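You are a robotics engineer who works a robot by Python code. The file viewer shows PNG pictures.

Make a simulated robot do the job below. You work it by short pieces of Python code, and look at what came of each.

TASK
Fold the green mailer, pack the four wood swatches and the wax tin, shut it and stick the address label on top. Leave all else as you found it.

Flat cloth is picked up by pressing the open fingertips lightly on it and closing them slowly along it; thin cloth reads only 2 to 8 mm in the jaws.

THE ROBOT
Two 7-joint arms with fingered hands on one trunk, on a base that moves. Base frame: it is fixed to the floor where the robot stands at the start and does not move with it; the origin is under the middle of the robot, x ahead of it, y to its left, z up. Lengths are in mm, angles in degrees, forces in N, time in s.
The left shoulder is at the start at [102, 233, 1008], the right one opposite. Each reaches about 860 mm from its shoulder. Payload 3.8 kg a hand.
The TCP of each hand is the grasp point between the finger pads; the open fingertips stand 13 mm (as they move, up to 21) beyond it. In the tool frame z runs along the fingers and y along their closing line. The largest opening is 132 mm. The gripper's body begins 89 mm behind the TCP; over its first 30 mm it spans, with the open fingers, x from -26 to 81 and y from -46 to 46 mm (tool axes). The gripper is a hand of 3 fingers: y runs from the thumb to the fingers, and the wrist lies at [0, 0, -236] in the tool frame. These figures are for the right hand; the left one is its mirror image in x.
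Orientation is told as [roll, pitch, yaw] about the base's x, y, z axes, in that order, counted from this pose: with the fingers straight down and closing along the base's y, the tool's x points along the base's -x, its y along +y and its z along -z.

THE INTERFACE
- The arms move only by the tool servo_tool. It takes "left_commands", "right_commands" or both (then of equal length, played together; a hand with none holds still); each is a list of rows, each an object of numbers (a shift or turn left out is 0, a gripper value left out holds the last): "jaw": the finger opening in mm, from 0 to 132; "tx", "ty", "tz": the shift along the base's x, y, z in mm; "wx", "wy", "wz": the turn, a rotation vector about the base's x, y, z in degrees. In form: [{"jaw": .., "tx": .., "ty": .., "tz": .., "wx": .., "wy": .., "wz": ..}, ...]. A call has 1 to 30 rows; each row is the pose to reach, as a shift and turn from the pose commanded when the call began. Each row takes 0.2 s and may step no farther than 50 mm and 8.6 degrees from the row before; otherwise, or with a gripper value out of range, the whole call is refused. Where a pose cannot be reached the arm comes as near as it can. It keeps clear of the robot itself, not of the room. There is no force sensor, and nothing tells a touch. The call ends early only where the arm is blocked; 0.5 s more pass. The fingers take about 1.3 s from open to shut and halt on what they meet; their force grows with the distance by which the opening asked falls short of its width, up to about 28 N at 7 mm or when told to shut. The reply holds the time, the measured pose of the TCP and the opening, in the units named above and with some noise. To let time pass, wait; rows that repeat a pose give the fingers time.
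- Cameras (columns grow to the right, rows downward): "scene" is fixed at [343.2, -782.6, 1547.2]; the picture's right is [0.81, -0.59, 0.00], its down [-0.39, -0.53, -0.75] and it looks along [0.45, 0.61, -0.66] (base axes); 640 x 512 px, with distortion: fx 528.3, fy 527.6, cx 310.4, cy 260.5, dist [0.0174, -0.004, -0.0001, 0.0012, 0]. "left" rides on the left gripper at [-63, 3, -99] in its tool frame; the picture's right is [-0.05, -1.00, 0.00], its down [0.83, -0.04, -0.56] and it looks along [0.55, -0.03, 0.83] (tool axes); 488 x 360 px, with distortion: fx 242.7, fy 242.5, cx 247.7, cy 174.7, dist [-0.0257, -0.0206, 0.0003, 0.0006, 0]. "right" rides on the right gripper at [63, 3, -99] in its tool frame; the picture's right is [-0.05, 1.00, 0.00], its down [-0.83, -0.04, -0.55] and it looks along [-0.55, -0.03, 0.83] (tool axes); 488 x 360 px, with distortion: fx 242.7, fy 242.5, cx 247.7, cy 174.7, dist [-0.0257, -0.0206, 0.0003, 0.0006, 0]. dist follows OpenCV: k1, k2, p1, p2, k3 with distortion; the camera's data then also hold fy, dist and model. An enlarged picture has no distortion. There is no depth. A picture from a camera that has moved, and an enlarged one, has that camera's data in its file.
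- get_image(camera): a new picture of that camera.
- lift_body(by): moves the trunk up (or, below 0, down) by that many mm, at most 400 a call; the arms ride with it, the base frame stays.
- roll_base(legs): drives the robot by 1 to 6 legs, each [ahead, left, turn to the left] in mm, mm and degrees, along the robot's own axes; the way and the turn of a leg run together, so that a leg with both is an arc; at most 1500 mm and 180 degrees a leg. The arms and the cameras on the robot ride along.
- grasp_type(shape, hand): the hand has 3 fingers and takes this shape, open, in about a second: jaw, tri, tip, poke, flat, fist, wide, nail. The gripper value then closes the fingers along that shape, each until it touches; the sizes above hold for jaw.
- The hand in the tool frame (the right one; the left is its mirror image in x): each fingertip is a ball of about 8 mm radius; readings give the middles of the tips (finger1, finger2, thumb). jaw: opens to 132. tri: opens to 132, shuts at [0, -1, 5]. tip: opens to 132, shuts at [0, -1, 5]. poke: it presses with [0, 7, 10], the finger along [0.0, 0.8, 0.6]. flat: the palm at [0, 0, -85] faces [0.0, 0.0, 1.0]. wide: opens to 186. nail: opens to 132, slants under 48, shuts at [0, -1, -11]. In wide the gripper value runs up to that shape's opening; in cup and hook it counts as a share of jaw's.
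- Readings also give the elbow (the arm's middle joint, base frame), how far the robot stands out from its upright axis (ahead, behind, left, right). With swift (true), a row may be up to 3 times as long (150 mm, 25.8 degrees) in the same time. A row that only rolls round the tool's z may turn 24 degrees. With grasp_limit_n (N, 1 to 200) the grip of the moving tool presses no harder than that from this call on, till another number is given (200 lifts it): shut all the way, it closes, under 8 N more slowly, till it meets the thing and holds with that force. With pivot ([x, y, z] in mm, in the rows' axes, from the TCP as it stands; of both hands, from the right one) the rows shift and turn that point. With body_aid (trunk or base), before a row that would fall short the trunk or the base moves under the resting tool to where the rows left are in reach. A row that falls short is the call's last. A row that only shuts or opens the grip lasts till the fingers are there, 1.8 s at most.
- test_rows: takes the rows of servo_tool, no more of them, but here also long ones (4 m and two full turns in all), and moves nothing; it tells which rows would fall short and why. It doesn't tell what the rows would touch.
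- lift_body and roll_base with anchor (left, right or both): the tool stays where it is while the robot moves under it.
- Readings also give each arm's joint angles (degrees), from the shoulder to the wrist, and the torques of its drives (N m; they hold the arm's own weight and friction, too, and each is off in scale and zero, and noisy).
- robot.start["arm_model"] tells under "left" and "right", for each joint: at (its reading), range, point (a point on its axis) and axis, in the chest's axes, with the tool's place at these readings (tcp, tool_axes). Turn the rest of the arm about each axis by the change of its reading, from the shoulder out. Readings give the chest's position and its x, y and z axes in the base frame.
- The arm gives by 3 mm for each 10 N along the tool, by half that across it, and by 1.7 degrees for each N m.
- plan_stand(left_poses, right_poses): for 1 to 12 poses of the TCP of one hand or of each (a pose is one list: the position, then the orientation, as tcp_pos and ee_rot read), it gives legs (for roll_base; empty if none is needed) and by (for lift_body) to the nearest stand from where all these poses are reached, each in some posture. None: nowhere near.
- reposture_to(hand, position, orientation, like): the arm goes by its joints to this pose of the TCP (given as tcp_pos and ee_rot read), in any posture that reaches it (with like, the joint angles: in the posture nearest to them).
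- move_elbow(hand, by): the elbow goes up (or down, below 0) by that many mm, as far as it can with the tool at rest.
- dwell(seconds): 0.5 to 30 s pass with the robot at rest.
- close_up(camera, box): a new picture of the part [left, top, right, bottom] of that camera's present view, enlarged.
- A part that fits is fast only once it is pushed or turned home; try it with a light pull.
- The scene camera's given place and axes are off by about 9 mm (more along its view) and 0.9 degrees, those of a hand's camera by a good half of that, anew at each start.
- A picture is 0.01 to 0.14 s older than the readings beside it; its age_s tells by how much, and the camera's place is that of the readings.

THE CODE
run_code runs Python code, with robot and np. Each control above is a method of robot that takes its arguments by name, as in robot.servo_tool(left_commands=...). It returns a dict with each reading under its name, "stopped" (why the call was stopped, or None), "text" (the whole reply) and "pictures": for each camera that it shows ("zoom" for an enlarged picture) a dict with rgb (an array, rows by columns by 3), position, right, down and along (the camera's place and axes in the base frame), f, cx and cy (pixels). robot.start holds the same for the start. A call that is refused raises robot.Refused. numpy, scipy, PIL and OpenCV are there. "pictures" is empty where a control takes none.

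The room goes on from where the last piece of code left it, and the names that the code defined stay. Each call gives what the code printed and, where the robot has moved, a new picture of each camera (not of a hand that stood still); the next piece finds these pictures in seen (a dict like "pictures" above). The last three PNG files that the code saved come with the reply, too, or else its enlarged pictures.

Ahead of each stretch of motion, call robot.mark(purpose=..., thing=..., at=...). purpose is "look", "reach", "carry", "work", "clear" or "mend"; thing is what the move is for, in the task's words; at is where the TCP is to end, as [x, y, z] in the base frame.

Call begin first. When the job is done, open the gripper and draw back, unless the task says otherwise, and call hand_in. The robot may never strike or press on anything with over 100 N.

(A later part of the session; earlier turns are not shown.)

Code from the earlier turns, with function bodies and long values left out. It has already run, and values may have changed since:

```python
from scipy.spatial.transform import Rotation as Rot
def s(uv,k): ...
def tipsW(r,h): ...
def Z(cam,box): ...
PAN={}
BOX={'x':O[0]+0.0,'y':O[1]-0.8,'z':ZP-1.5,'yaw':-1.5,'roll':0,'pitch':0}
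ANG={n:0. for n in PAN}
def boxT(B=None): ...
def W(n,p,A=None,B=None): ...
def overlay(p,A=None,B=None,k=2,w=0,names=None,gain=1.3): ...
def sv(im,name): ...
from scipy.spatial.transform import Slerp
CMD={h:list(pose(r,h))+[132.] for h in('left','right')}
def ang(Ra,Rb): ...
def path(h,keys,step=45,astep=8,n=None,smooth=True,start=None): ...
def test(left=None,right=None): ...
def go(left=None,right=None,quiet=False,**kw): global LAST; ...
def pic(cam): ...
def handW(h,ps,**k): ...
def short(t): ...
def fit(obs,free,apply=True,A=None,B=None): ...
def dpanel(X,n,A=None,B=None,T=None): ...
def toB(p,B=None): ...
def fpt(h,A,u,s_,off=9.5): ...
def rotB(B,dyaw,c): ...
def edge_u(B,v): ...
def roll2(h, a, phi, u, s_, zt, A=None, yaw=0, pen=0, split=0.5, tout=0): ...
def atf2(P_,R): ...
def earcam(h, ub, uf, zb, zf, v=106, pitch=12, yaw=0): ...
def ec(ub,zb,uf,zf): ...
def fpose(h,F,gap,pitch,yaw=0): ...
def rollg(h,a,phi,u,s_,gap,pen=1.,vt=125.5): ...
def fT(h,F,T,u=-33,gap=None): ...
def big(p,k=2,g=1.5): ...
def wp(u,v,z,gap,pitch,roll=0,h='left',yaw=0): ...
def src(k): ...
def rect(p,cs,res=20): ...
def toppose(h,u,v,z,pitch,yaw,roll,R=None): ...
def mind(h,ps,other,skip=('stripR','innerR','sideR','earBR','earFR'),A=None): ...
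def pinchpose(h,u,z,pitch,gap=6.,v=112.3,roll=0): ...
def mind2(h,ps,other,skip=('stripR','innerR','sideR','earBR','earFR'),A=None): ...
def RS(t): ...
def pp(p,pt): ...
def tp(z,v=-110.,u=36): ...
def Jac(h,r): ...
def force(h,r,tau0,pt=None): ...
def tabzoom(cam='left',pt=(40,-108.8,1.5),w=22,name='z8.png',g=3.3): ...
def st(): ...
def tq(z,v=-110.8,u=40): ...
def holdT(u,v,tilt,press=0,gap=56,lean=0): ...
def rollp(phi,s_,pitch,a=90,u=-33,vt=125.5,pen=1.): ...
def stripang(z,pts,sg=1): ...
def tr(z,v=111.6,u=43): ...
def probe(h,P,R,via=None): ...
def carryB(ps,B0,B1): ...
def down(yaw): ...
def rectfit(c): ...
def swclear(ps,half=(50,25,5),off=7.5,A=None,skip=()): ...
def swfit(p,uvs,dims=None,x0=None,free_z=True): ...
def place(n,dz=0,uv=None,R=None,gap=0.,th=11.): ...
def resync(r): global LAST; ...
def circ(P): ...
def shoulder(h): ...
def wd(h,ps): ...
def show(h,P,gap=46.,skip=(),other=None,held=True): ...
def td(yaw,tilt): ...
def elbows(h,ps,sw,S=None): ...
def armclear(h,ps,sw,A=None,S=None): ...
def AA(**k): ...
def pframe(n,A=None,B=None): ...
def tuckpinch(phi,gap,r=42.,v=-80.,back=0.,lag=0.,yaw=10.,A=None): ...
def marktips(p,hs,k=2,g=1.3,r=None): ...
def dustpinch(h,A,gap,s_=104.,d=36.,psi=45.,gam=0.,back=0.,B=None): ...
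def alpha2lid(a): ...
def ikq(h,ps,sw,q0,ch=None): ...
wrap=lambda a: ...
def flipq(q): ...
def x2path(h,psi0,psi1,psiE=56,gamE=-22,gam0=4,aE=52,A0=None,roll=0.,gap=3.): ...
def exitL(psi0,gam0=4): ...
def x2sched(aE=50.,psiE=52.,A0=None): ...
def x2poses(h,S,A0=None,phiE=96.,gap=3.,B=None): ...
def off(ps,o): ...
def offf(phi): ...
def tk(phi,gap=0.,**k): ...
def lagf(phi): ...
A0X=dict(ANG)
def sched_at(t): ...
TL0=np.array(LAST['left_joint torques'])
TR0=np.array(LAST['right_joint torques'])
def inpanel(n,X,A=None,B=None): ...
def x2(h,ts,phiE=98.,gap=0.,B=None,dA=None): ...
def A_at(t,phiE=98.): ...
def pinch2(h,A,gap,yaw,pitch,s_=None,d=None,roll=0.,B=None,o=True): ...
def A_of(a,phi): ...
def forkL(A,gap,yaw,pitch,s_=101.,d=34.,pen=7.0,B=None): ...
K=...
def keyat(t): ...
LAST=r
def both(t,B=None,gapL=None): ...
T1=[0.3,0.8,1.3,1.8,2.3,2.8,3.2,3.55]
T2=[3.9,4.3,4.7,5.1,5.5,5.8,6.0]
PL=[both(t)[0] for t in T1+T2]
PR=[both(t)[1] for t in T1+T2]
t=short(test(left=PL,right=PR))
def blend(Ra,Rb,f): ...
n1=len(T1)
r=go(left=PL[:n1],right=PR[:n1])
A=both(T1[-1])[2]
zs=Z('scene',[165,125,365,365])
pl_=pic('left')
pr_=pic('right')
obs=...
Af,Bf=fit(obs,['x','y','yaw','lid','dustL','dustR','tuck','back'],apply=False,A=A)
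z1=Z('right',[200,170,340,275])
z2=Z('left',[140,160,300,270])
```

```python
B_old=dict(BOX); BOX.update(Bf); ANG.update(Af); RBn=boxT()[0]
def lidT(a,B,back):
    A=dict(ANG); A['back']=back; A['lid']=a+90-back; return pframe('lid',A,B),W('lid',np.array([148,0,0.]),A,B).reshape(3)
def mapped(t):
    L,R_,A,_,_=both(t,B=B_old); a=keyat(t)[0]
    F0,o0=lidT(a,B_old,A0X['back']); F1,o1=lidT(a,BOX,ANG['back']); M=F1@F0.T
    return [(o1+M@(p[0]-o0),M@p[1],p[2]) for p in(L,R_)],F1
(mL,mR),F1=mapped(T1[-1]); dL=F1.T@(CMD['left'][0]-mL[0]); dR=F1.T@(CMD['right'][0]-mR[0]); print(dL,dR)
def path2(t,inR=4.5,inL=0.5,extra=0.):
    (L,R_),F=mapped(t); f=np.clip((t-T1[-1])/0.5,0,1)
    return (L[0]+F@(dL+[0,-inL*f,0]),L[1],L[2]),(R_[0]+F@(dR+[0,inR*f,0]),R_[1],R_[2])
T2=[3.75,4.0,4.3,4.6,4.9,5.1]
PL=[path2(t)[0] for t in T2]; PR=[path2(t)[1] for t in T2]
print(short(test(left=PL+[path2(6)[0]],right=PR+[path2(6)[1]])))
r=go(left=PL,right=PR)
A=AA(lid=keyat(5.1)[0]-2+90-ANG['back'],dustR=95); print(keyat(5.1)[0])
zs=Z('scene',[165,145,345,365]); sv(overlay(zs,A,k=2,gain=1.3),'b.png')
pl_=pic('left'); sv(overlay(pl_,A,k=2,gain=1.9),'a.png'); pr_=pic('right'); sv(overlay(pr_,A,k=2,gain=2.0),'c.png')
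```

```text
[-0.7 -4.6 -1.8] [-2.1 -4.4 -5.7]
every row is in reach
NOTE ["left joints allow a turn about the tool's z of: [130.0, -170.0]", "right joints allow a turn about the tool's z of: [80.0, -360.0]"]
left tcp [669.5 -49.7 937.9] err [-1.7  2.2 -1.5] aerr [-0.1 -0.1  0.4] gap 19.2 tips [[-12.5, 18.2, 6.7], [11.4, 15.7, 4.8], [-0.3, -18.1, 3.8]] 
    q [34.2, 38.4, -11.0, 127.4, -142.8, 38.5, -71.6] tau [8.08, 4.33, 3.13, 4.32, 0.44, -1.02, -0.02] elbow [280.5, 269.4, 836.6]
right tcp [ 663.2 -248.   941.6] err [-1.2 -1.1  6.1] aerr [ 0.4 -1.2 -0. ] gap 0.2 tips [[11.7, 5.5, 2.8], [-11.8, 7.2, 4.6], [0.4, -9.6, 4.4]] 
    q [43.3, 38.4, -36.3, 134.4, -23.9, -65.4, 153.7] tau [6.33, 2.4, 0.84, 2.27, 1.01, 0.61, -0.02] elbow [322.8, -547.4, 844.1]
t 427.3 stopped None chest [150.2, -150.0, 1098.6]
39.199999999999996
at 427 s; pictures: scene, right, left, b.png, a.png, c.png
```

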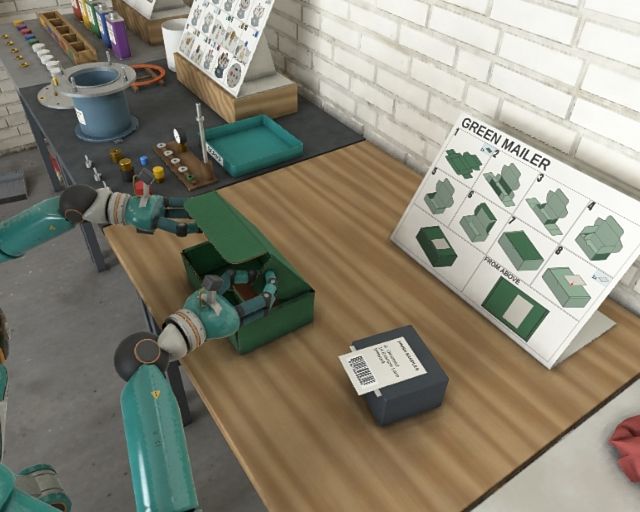

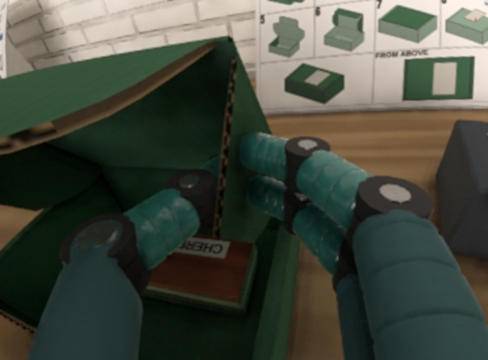

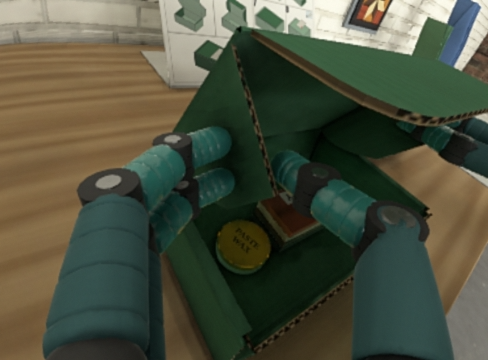

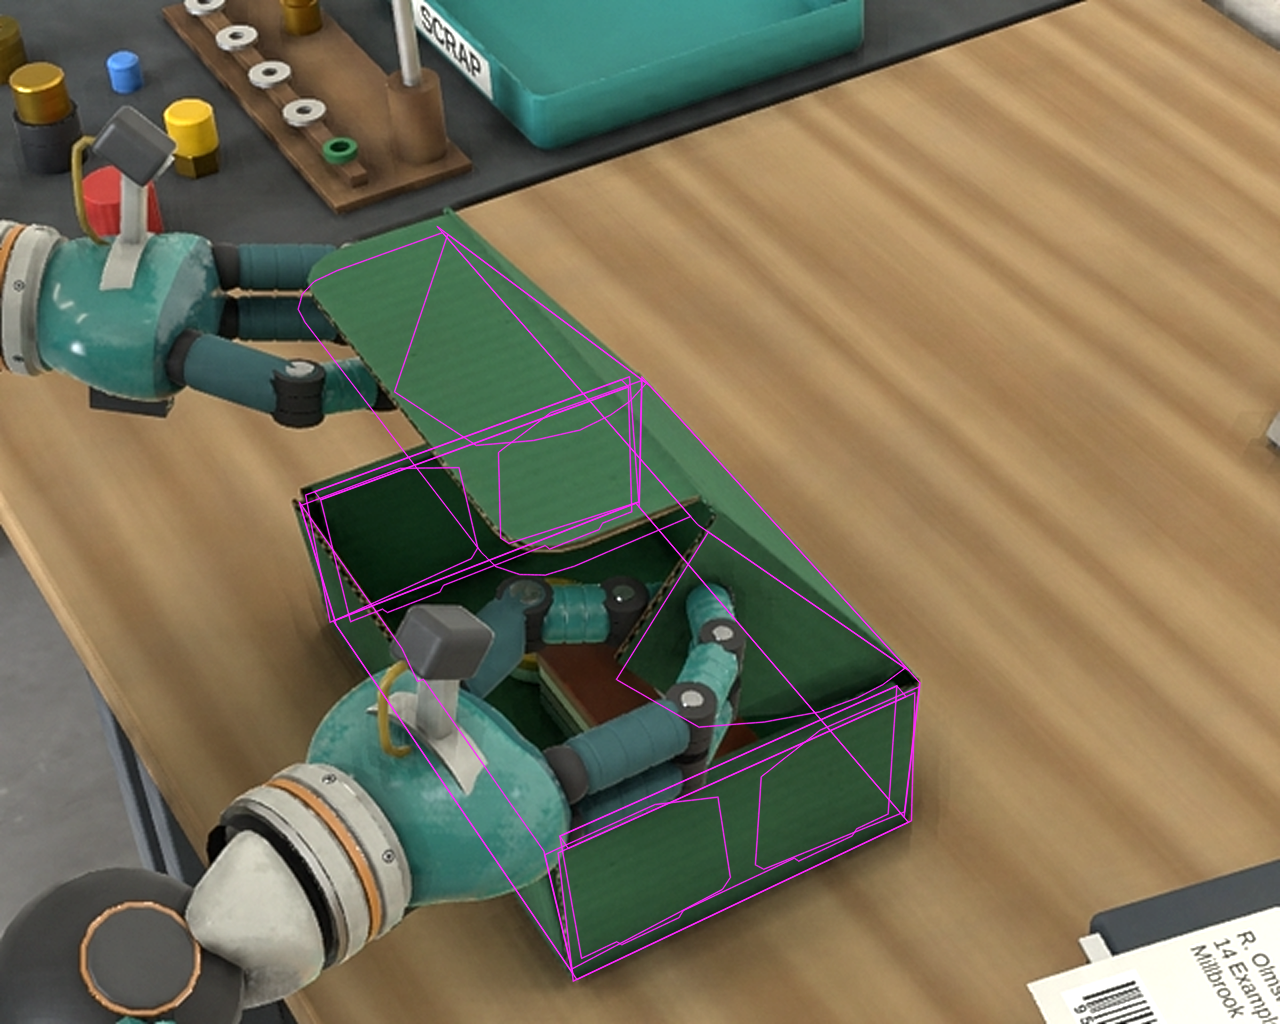

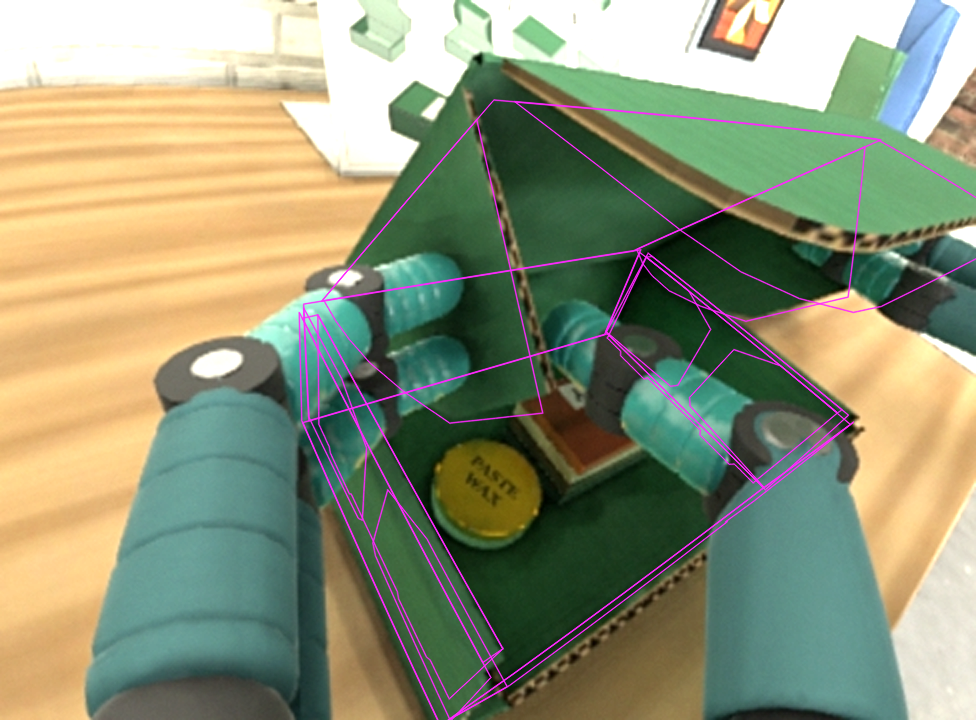

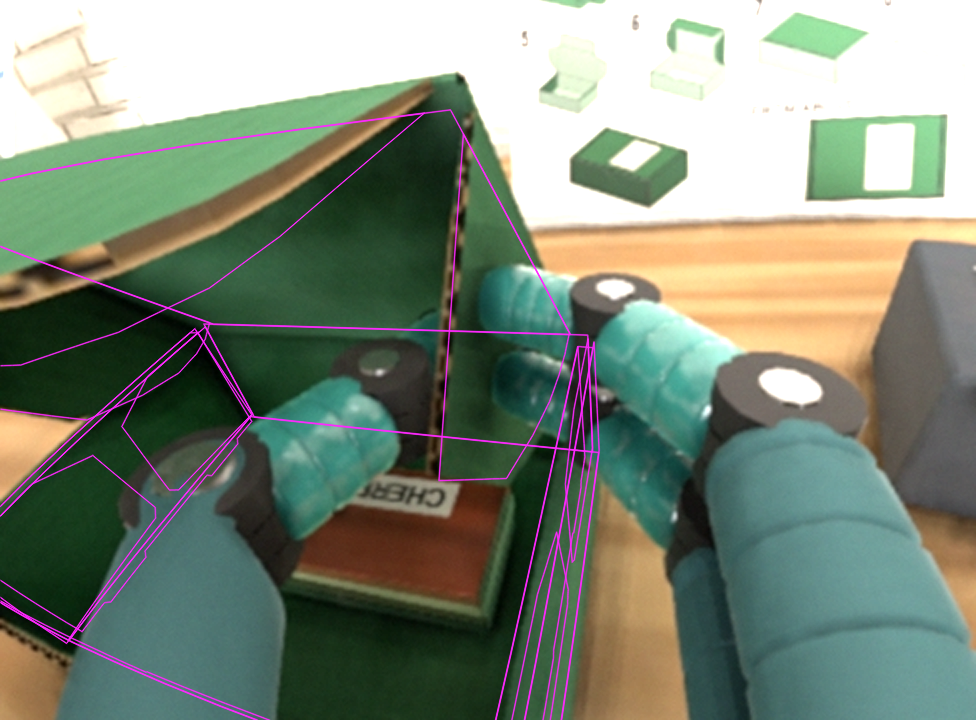

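```python
obs=[('front',(-148,112.3,0),zs,s((295,501),2)),('base',(-74.5,-115.5,0),zs,s((574,979),2)),('back',(148,-112.3,0),zs,s((917,681),2)),
('lid',(293.5,-104.5,0),zs,s((713,506),2)),('lid',(293.5,104.5,0),zs,s((448,210),2)),('dustR',(264,-168,0),zs,s((617,657),2)),
('tuck',[(361,76,0),(361,-76,0)],zs,s((420,432),2)),
('lid',(293.5,104.5,0),pl_,s((479,58),2)),('dustL',(264,168,0),pl_,s((551,386),2)),('front',(-148,-112.3,0),pl_,s((860,428),2)),
('lid',(293.5,-104.5,0),pr_,s((460,76),2)),('dustR',(264,-168,0),pr_,s((430,472),2))]
Af,Bf=fit(obs,['x','y','yaw','lid','dustL','dustR','tuck'],apply=False,A=A)
print('alpha',Af['lid']+Af['back']-90)
for h,n in(('left','dustL'),('right','dustR')): print(h,np.round(inpanel(n,tipsW(LAST,h),Af,Bf)-[148,104.5*(1 if h=='left' else -1),0],1).tolist())
z1=Z('scene',[255,265,335,329]); sv(big(z1,2,2.0),'a.png')
z2=Z('left',[140,160,300,270]); sv(big(z2,2,2.2),'b.png')
z3=Z('right',[200,170,340,275]); sv(big(z3,2,2.4),'c.png')
```

```text
{'x': 681.9, 'y': -145.6, 'yaw': -4.3, 'lid': 38.4, 'dustL': 102.9, 'dustR': 95.8, 'tuck': 55.0} res mm [0.5 0.8 1.1 0.9 0.2 1.2 0.  0.6 0.4 3.1 1.6 4.6]
alpha 33.74692139756124
left [[105.0, 27.2, -8.7], [90.8, 46.6, -10.1], [114.9, 56.0, 14.7]]
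right [[112.8, -27.5, -7.3], [93.4, -40.9, -7.9], [106.8, -37.5, 7.6]]
at 427 s; pictures: a.png, b.png, c.png
```

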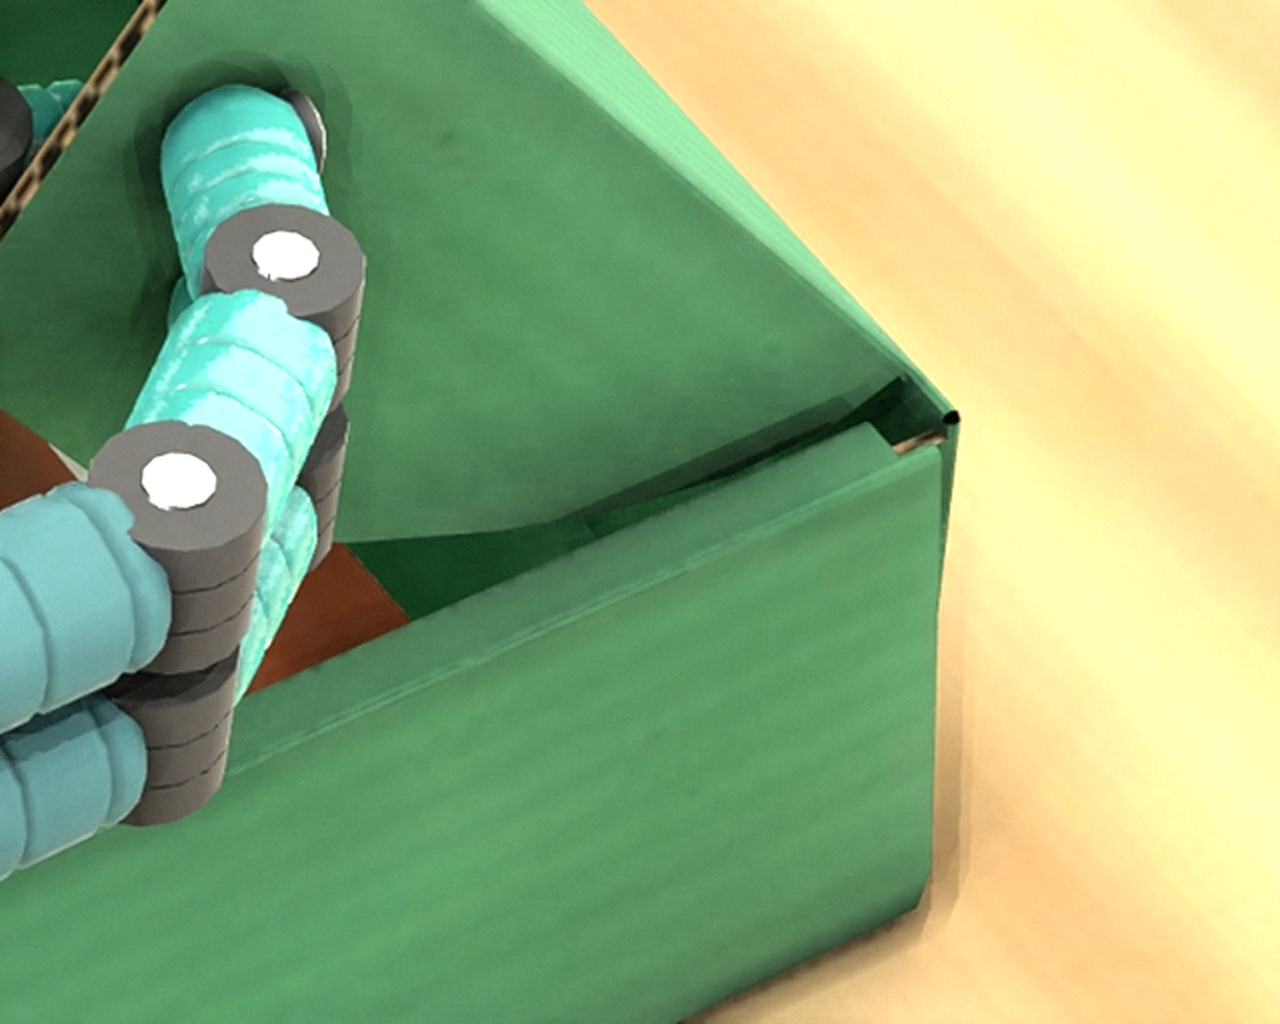

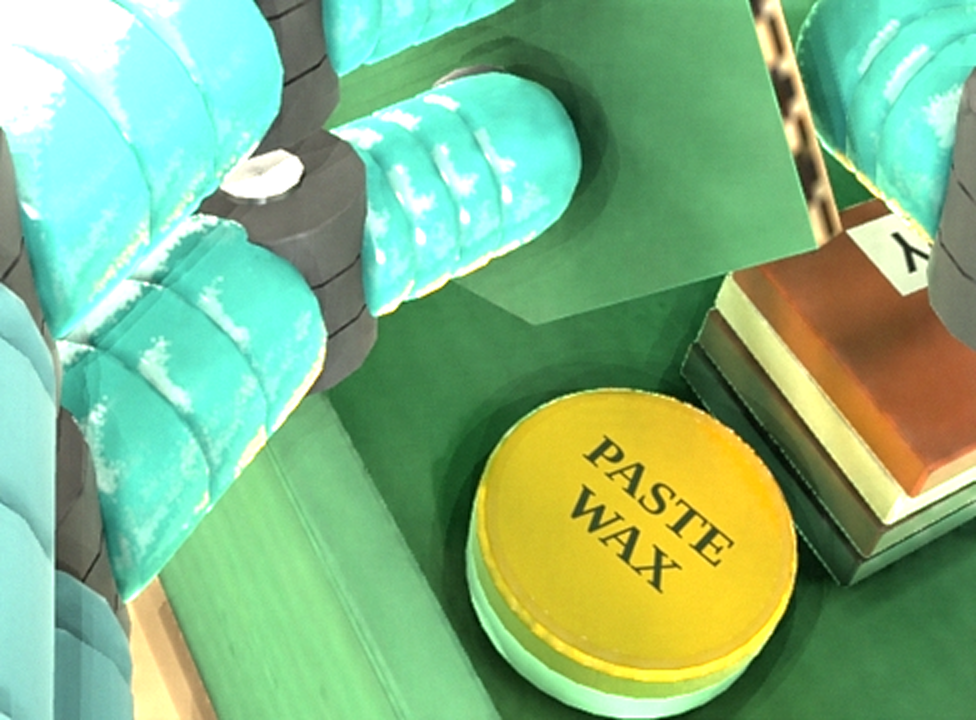

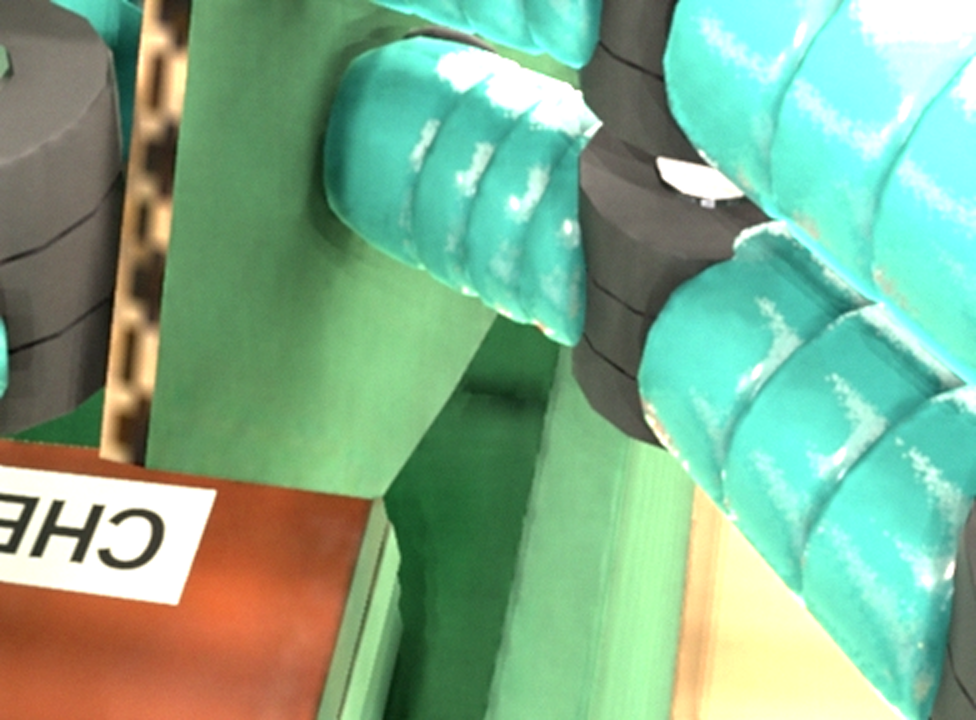

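```python
K=np.vstack([K[:7],[58,96,36,4,13,3]])
dB=np.array([Bf['x']-BOX['x'],Bf['y']-BOX['y'],0]); print(dB)
T3=[5.4,5.7,6.0,6.4,6.75,7.0]
PL=[path2(t)[0] for t in T3]; PR=[path2(t)[1] for t in T3]
A=dict(Af); A['lid']=52.5+90-A['back']
pl2_=(PL[-1][0]+[-1.7,2.2,-1.5],PL[-1][1],19.); pr2_=(PR[-1][0]+[-1,-1,6],PR[-1][1],3.)
BOX.update(Bf); ANG.update(Af)
print(mind2('left',pl2_,pr2_,skip=('dustL',),A=A),mind2('right',pr2_,None,skip=('dustR',),A=A))
print(short(test(left=PL,right=PR)))
r=go(left=PL,right=PR)
zs=Z('scene',[160,165,340,365]); sv(overlay(zs,A,k=2,gain=1.3),'b.png')
pl_=pic('left'); sv(overlay(pl_,A,k=2,gain=1.9),'a.png'); pr_=pic('right'); sv(overlay(pr_,A,k=2,gain=2.0),'c.png')
```

```text
[-1.5  0.5  0. ]
[(6.2, 'stripL/f2.1'), (7.7, 'innerL/f2.1'), (8.6, 'sideL/f2.2')] [(12.0, 'stripR/f2.1'), (13.4, 'innerR/f2.1'), (13.8, 'sideR/f2.1')]
every row is in reach
NOTE ["left joints allow a turn about the tool's z of: [120.0, -170.0]", "right joints allow a turn about the tool's z of: [70.0, -360.0]"]
left tcp [655.6 -48.4 904.7] err [-1.1  2.1 -2.8] aerr [ 0.1 -0.1  0.4] gap 19.0 tips [[-12.5, 16.9, 5.6], [11.4, 15.7, 4.8], [-0.3, -18.1, 3.8]] 
    q [28.2, 39.1, -13.9, 125.0, -142.3, 26.1, -77.6] tau [7.52, 4.52, 3.54, 5.34, 0.21, -1.05, -0.03] elbow [250.1, 277.8, 830.7]
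right tcp [ 649.1 -244.8  910.5] err [-0.6  0.8  6.6] aerr [ 0.4 -1.2  0.2] gap 0.1 tips [[11.7, 5.5, 2.8], [-11.8, 7.2, 4.6], [0.4, -9.6, 4.4]] 
    q [33.0, 28.4, -34.8, 131.1, -37.0, -57.1, 150.9] tau [5.36, 2.29, 0.56, 2.92, 0.63, 0.51, 0.05] elbow [264.7, -510.8, 801.7]
t 429.1 stopped None chest [150.6, -150.1, 1098.6]
at 429 s; pictures: scene, right, left, b.png, a.png, c.png
```

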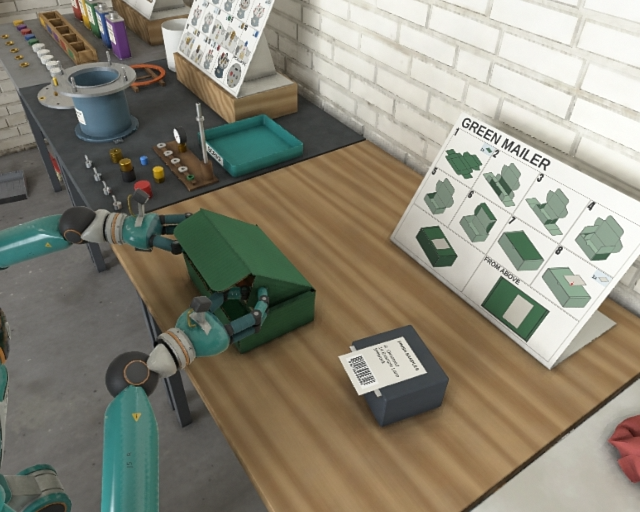

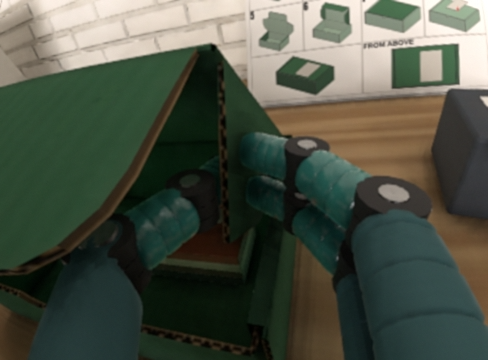

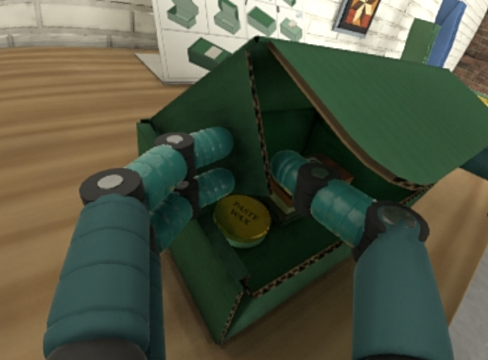

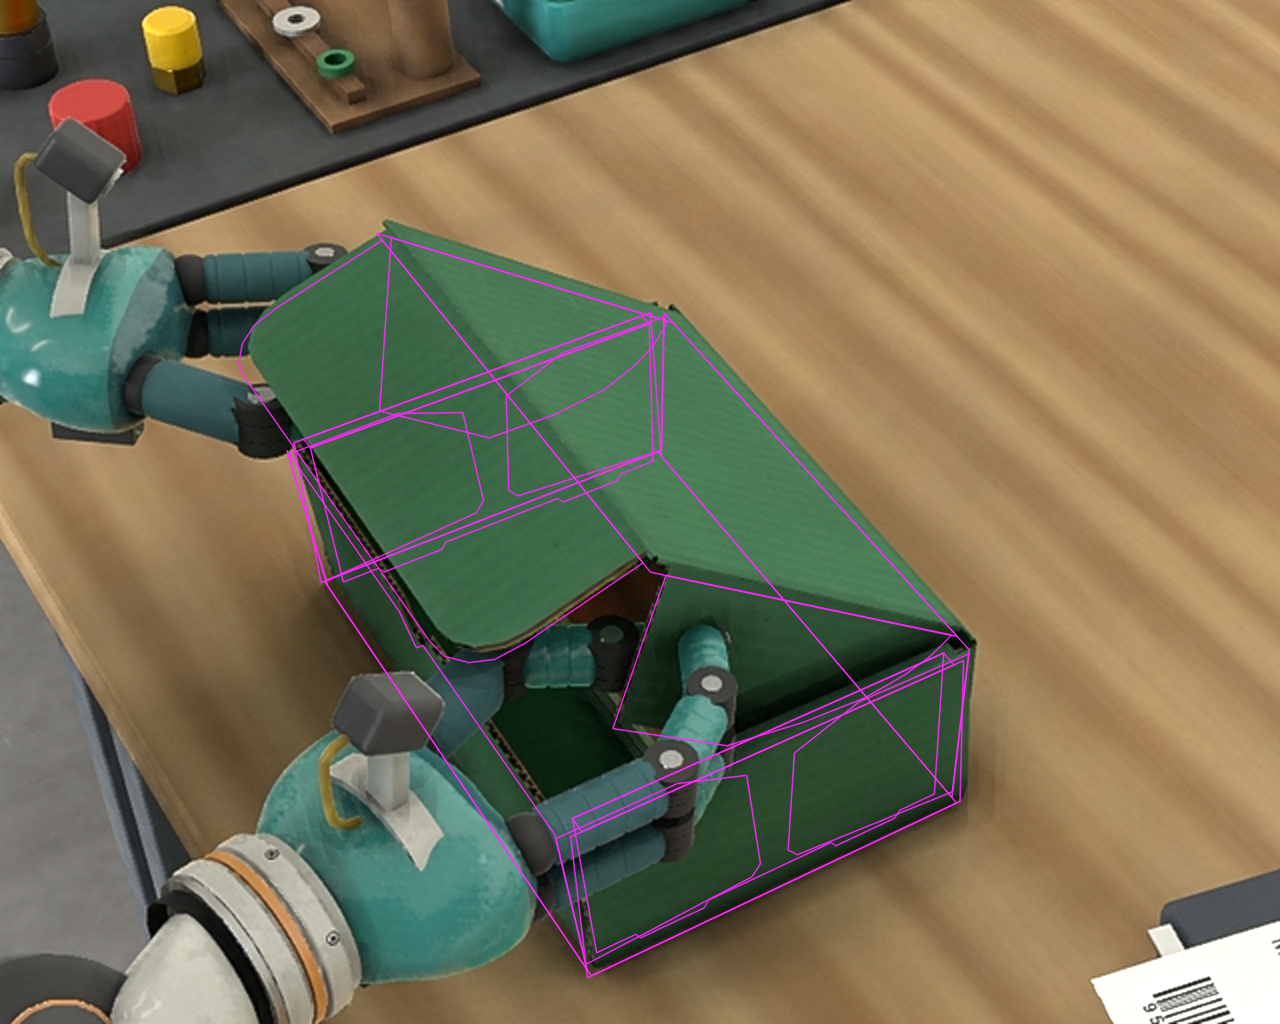

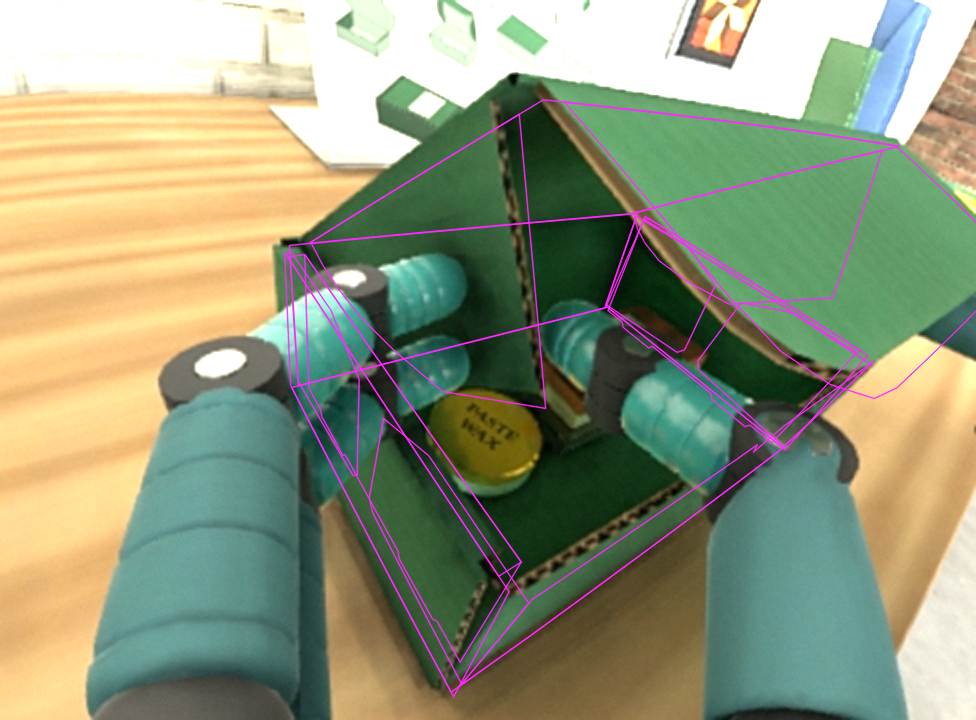

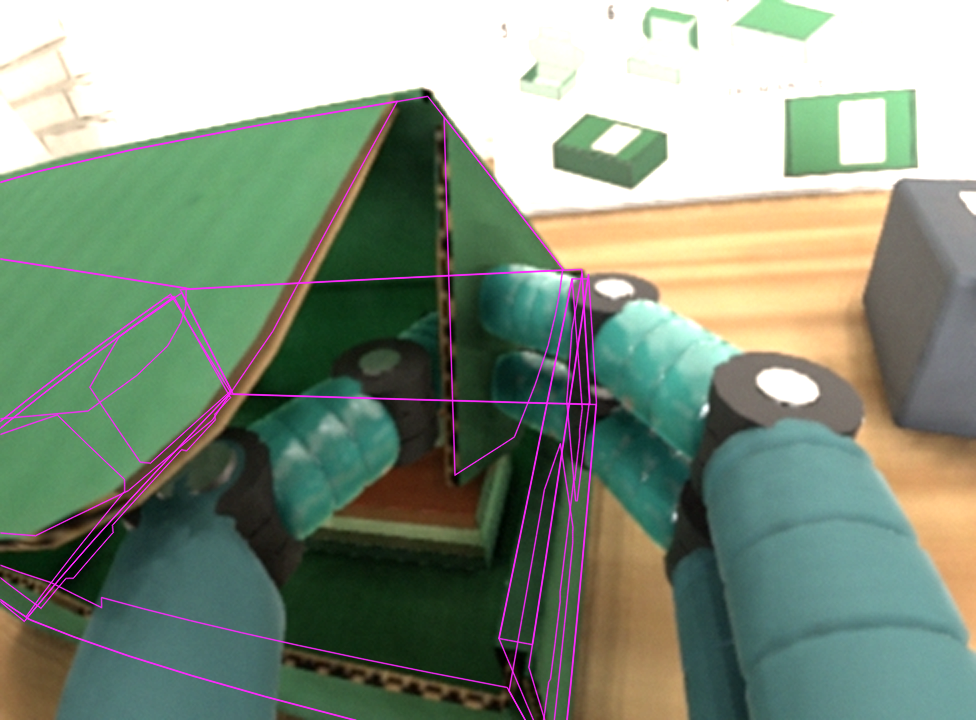

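```python
obs=[('front',(-148,112.3,0),zs,s((296,441),2)),('base',(-74.5,-115.5,0),zs,s((589,975),2)),('back',(148,-112.3,0),zs,s((974,641),2)),('back',(148,112.3,0),zs,s((673,307),2)),
('lid',(293.5,-104.5,0),zs,s((658,562),2)),('lid',(293.5,104.5,0),zs,s((387,223),2)),('tuck',[(361,76,0),(361,-76,0)],zs,s((350,510),2)),
('lid',(293.5,104.5,0),pl_,s((513,78),2)),('dustL',(264,168,0),pl_,s((530,394),2)),('front',(-148,112.3,0),pl_,s((497,592),2)),('base',(-74.5,115.5,0),pl_,s((440,688),2)),
('lid',(293.5,-104.5,0),pr_,s((427,94),2)),('dustR',(264,-168,0),pr_,s((451,484),2))]
Af,Bf=fit(obs,['x','y','yaw','lid','dustL','dustR','tuck'],apply=False,A=A)
Af2,Bf2=fit(obs,['x','y','z','roll','pitch','yaw','lid','dustL','dustR','tuck'],apply=False,A=A)
print('alpha',Af['lid']+Af['back']-90)
for h,n in(('left','dustL'),('right','dustR')): print(h,np.round(inpanel(n,tipsW(LAST,h),Af,Bf)-[148,104.5*(1 if h=='left' else -1),0],1).tolist())
print([toB(x).round(1).tolist() for x in W('dustL',PAN['dustL'][1],Af,Bf)])
```

```text
{'x': 685.0, 'y': -143.8, 'yaw': -5.0, 'lid': 56.7, 'dustL': 103.8, 'dustR': 94.3, 'tuck': 55.5} res mm [0.5 2.6 2.  0.3 1.6 0.2 0.4 1.  0.2 2.6 2.  1.7 4. ]
{'x': 685.0, 'y': -143.0, 'z': 799.9, 'roll': 0.3, 'pitch': 0.1, 'yaw': -4.9, 'lid': 56.4, 'dustL': 103.8, 'dustR': 94.4, 'tuck': 55.9} res mm [0.7 2.1 2.9 0.7 1.  0.3 0.9 0.7 0.  2.4 2.  1.  3.8]
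alpha 52.06228416003137
left [[105.1, 30.8, -7.4], [94.7, 52.2, -9.7], [119.3, 55.8, 16.1]]
right [[110.1, -25.4, -7.0], [94.9, -43.6, -7.2], [106.3, -35.8, 8.4]]
[[82.5, 105.4, 75.1], [74.6, 103.0, 68.3], [64.7, 100.8, 63.7], [49.0, 97.9, 59.9], [25.0, 94.6, 60.1], [-3.7, 91.4, 64.0], [-44.7, 92.0, 95.9], [-24.7, 106.8, 158.7]]
at 429 s; pictures: none, as the robot has not moved
```

```python
BOX.update(Bf); ANG.update(Af); RB=boxT()[0]; UB,VB,WB=RB.T
def headR(h,yaw,pitch,roll=0.):
    sg=-1 if h=='right' else 1
    hz=np.cos(np.radians(yaw))*UB-sg*np.sin(np.radians(yaw))*VB; z=np.cos(np.radians(pitch))*hz-np.sin(np.radians(pitch))*WB
    y=np.cross(WB,hz)*sg; y=Rot.from_rotvec(z*np.radians(roll)).apply(y); return np.stack([np.cross(y,z),y,z],1)
def Aal(a,phi=None,**k):
    A=AA(dustL=89,dustR=89,**k); A['lid']=a+90-A['back']
    if phi is not None: A['tuck']=phi
    return A
TIPS={'left':np.array([[-12,7.5,5],[12,7.5,5],[0,-8.5,4]]),'right':np.array([[12,7.5,5],[-12,7.5,5],[0,-8.5,4]])}
def touch(h,R,n,loc,A,rad=9.5,tip=None,gap=0.):
    """hand pose with the leading fingertip on the outer face of panel n at loc"""
    F=pframe(n,A); T=TIPS[h]+np.array([[0,gap/2,0],[0,gap/2,0],[0,-gap/2,0]]); i=int(np.argmax(T@R.T@F[:,2])) if tip is None else tip
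    return (W(n,np.array([loc[0],loc[1],-rad]),A).reshape(3)-R@T[i],R,gap),i
def parts(h,ps,n,A,k=4):
    X,rr,nm=handW(h,(ps[0],ps[1],max(ps[2],1.))); d=dpanel(X,n,A,None)-rr; o=np.argsort(d)[:k]; return [(nm[i],round(float(d[i]),1)) for i in o]
print(np.round(headR('left',36,4)-CMD['left'][1],2))
for yaw,pitch in((60,35),(60,50),(45,55),(70,45)):
    R=headR('left',yaw,pitch)
    for a,phi in((52,55),(66,102),(90,85)):
        A=Aal(a,phi); ps,i=touch('left',R,'lid',(148+122,58),A)
        q,e=ikq('left',ps,-25,np.array([70,50,-45,100,-100,60,-70.]))
        print(yaw,pitch,a,i,ps[0].round(),round(wd('left',ps)),parts('left',ps,'lid',A,3),parts('left',ps,'tuck',A,1),parts('left',ps,'stripL',A,1),q.round().astype(int).tolist())
```

```text
[[ 0.1  0.  -0. ]
 [ 0.1 -0.  -0. ]
 [-0.   0.2  0. ]]
60 35 52 1 [675. -91. 969.] 415 [('f2tip', 0.0), ('f2.1', 0.6), ('thtip', 0.8)] [('th.1', 3.2)] [('f2tip', 87.0)] [70, 59, -29, 111, -95, 58, -99]
60 35 66 1 [658. -89. 945.] 397 [('f2tip', -0.1), ('f2.1', 1.6), ('thtip', 4.2)] [('th.1', 7.6)] [('f2.1', 66.5)] [65, 59, -28, 115, -98, 56, -98]
60 35 90 1 [643. -88. 896.] 387 [('f2tip', -0.5), ('f2.1', 2.9), ('f2.2', 7.3)] [('thtip', 14.2)] [('f2.6', 23.5)] [58, 58, -29, 116, -102, 53, -100]
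60 50 52 1 [676. -94. 968.] 440 [('thtip', -0.1), ('f2tip', 0.0), ('th.1', 2.0)] [('th.1', 4.6)] [('f2tip', 87.0)] [82, 55, -34, 105, -96, 75, -94]
60 50 66 1 [659. -92. 944.] 420 [('f2tip', -0.1), ('thtip', 2.8), ('f2.1', 3.2)] [('thtip', 7.8)] [('f2tip', 67.5)] [77, 55, -33, 110, -99, 74, -92]
60 50 90 1 [644. -91. 895.] 404 [('f2tip', -0.5), ('f2.1', 4.4), ('thtip', 7.2)] [('thtip', 13.0)] [('f2.5', 32.6)] [70, 55, -34, 113, -104, 70, -93]
45 55 52 1 [679. -95. 968.] 428 [('f2tip', -0.1), ('f2.1', 2.0), ('thtip', 2.2)] [('th.1', 8.5)] [('f2tip', 86.9)] [85, 52, -36, 109, -107, 83, -73]
45 55 66 1 [662. -94. 943.] 407 [('f2tip', -0.2), ('f2.1', 3.3), ('thtip', 4.0)] [('th.1', 11.2)] [('f2tip', 67.4)] [81, 52, -36, 113, -110, 82, -71]
45 55 90 1 [647. -93. 895.] 390 [('f2tip', -0.5), ('f2.1', 4.8), ('thtip', 6.4)] [('thtip', 15.7)] [('f2.5', 35.6)] [74, 52, -37, 117, -116, 79, -71]
70 45 52 2 [688. -80. 960.] 467 [('thtip', -0.9), ('f2tip', 0.5), ('th.1', 1.2)] [('th.5', 6.1)] [('f2tip', 72.7)] [79, 56, -33, 98, -85, 71, -114]
70 45 66 1 [657. -90. 944.] 436 [('f2tip', -0.1), ('thtip', 2.3), ('f2.1', 3.1)] [('thtip', 5.7)] [('f2tip', 67.6)] [75, 57, -32, 106, -89, 69, -109]
70 45 90 1 [643. -89. 896.] 422 [('f2tip', -0.5), ('f2.1', 3.9), ('thtip', 8.0)] [('thtip', 12.1)] [('f2.5', 30.0)] [68, 56, -32, 109, -93, 66, -110]
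at 429 s; pictures: none, as the robot has not moved
```

```python
RLT=headR('left',50,42); OL=np.array([0.8,0,3.0])
def lidL(a,lift=0.,s_=122,v=56): 
    ps,i=touch('left',RLT,'lid',(148+s_,v),Aal(a),rad=9.5+lift,tip=1); return off(ps,OL)
c0=CMD['left']; r0=CMD['right']; sl=Slerp([0,1],Rot.from_matrix([c0[1],RLT]))
E1=[(c0[0]+6*VB,c0[1],18.),(c0[0]+13*VB+[0,0,1],c0[1],18.),(c0[0]+24*VB-20*UB+[0,0,3],c0[1],18.)]
keys=[(c0[0]+56*VB-34*UB+[0,0,10],sl(0.05).as_matrix(),14.),(c0[0]+58*VB-30*UB+[0,0,55],sl(0.4).as_matrix(),6.),(c0[0]+20*VB-5*UB+[0,0,92],sl(0.85).as_matrix(),0.),lidL(52,18)]
E2=path('left',keys,start=E1[-1],step=36)+[lidL(52,4),lidL(53.5,0)]
A=Aal(52,55.5)
for p in E1+E2:
    q=(p[0]-OL,p[1],max(p[2],1.)); print(p[0].round(),round(p[2]),round(wd('left',q)),mind2('left',q,(r0[0]+[0,0,6],r0[1],3.),skip=(),A=A))
RR=[(r0[0]-1.8*VB,r0[1],0.),(r0[0]-3.8*VB,r0[1],0.)]
print(short(test(left=E1+E2+[lidL(a) for a in(60,70,80,92)])))
```

```text
[657. -45. 908.] 18 342 [(-8.5, 'dustL/f2tip'), (4.8, 'stripL/f2.1'), (6.3, 'innerL/f2.1')]
[658. -38. 909.] 18 343 [(-2.2, 'dustL/f2tip'), (6.3, 'stripL/f2.1'), (7.6, 'sideL/f2.1')]
[639. -25. 911.] 18 326 [(8.6, 'dustL/f2tip'), (10.6, 'stripL/f2tip'), (11.4, 'sideL/f2tip')]
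[628.   8. 917.] 14 318 [(30.5, 'dustL/thtip'), (34.8, 'stripL/thtip'), (35.6, 'sideL/thtip')]
[629.   9. 936.] 10 312 [(29.6, 'tuck/thtip'), (35.9, 'dustL/thtip'), (48.8, 'lid/thtip')]
[632.  10. 961.] 6 313 [(28.8, 'tuck/thtip'), (40.1, 'lid/thtip'), (41.0, 'dustL/thtip')]
[637.   3. 979.] 4 324 [(28.4, 'tuck/thtip'), (33.8, 'lid/thtip'), (38.3, 'dustL/thtip')]
[646. -15. 995.] 2 344 [(25.0, 'tuck/thtip'), (25.4, 'lid/f2tip'), (28.5, 'dustL/f2tip')]
[657. -36. 999.] 0 368 [(12.1, 'lid/f2tip'), (14.4, 'tuck/f2tip'), (17.0, 'dustL/f2tip')]
[671. -63. 996.] 0 388 [(13.4, 'lid/f2tip'), (14.3, 'tuck/f2tip'), (19.6, 'dustL/f2.1')]
[688. -96. 986.] 0 414 [(18.0, 'lid/f2tip'), (22.5, 'tuck/th.1'), (35.8, 'dustL/f2.4')]
[680. -95. 975.] 0 404 [(4.0, 'lid/f2tip'), (9.2, 'tuck/th.1'), (23.7, 'dustL/f2.5')]
[675. -95. 970.] 0 399 [(-3.2, 'lid/f2tip'), (2.3, 'tuck/th.2'), (17.6, 'dustL/f2.6')]
every row is in reach
at 429 s; pictures: scene
```

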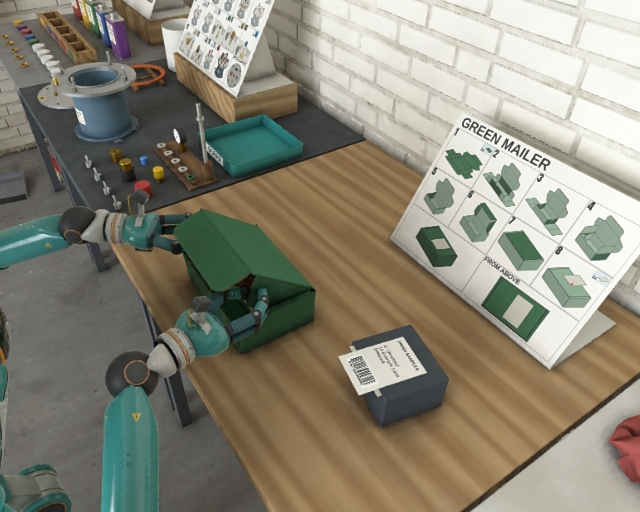

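```python
keys[2]=(keys[2][0]+[0,0,5],keys[2][1],0.)
E2=path('left',keys,start=E1[-1],step=40)
robot.mark(purpose='reach',thing='top of the mailer lid',at=[float(x) for x in lidL(53.5)[0]])
r=go(left=E1+E2,right=RR)
A=Aal(52,55.5)
zs=Z('scene',[160,165,340,365]); sv(overlay(zs,A,k=2,gain=1.3),'b.png')
pl_=pic('left'); sv(overlay(pl_,A,k=2,gain=1.5),'a.png'); pr_=pic('right'); sv(overlay(pr_,A,k=2,gain=2.0),'c.png')
```

```text
NOTE ["left joints allow a turn about the tool's z of: [90.0, -280.0]", "right joints allow a turn about the tool's z of: [70.0, -360.0]"]
left tcp [688.1 -94.8 984.8] err [-0.2  1.2 -1.4] aerr [0.  0.1 0.2] gap 0.1 tips [[-11.9, 3.3, 4.1], [12.1, 2.8, 3.4], [0.1, -2.5, 3.6]] 
    q [80.5, 58.8, -35.5, 112.1, -104.3, 65.1, -79.3] tau [14.97, 5.79, 7.0, 0.66, -0.12, -0.73, -0.08] elbow [445.4, 284.2, 1031.5]
right tcp [ 650.7 -248.9  907.7] err [1.4 0.4 3.8] aerr [ 0.  -1.1  0.4] gap 0.0 tips [[11.9, 5.9, 3.8], [-12.2, 8.3, 4.6], [0.4, -9.6, 4.4]] 
    q [32.5, 29.0, -34.4, 131.3, -36.6, -56.7, 150.8] tau [6.15, 2.83, 2.13, 3.84, 0.13, 0.37, 0.12] elbow [260.7, -514.0, 800.3]
t 431.9 stopped None chest [151.2, -149.7, 1098.4]
at 434 s; pictures: scene, right, left, b.png, a.png, c.png
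```

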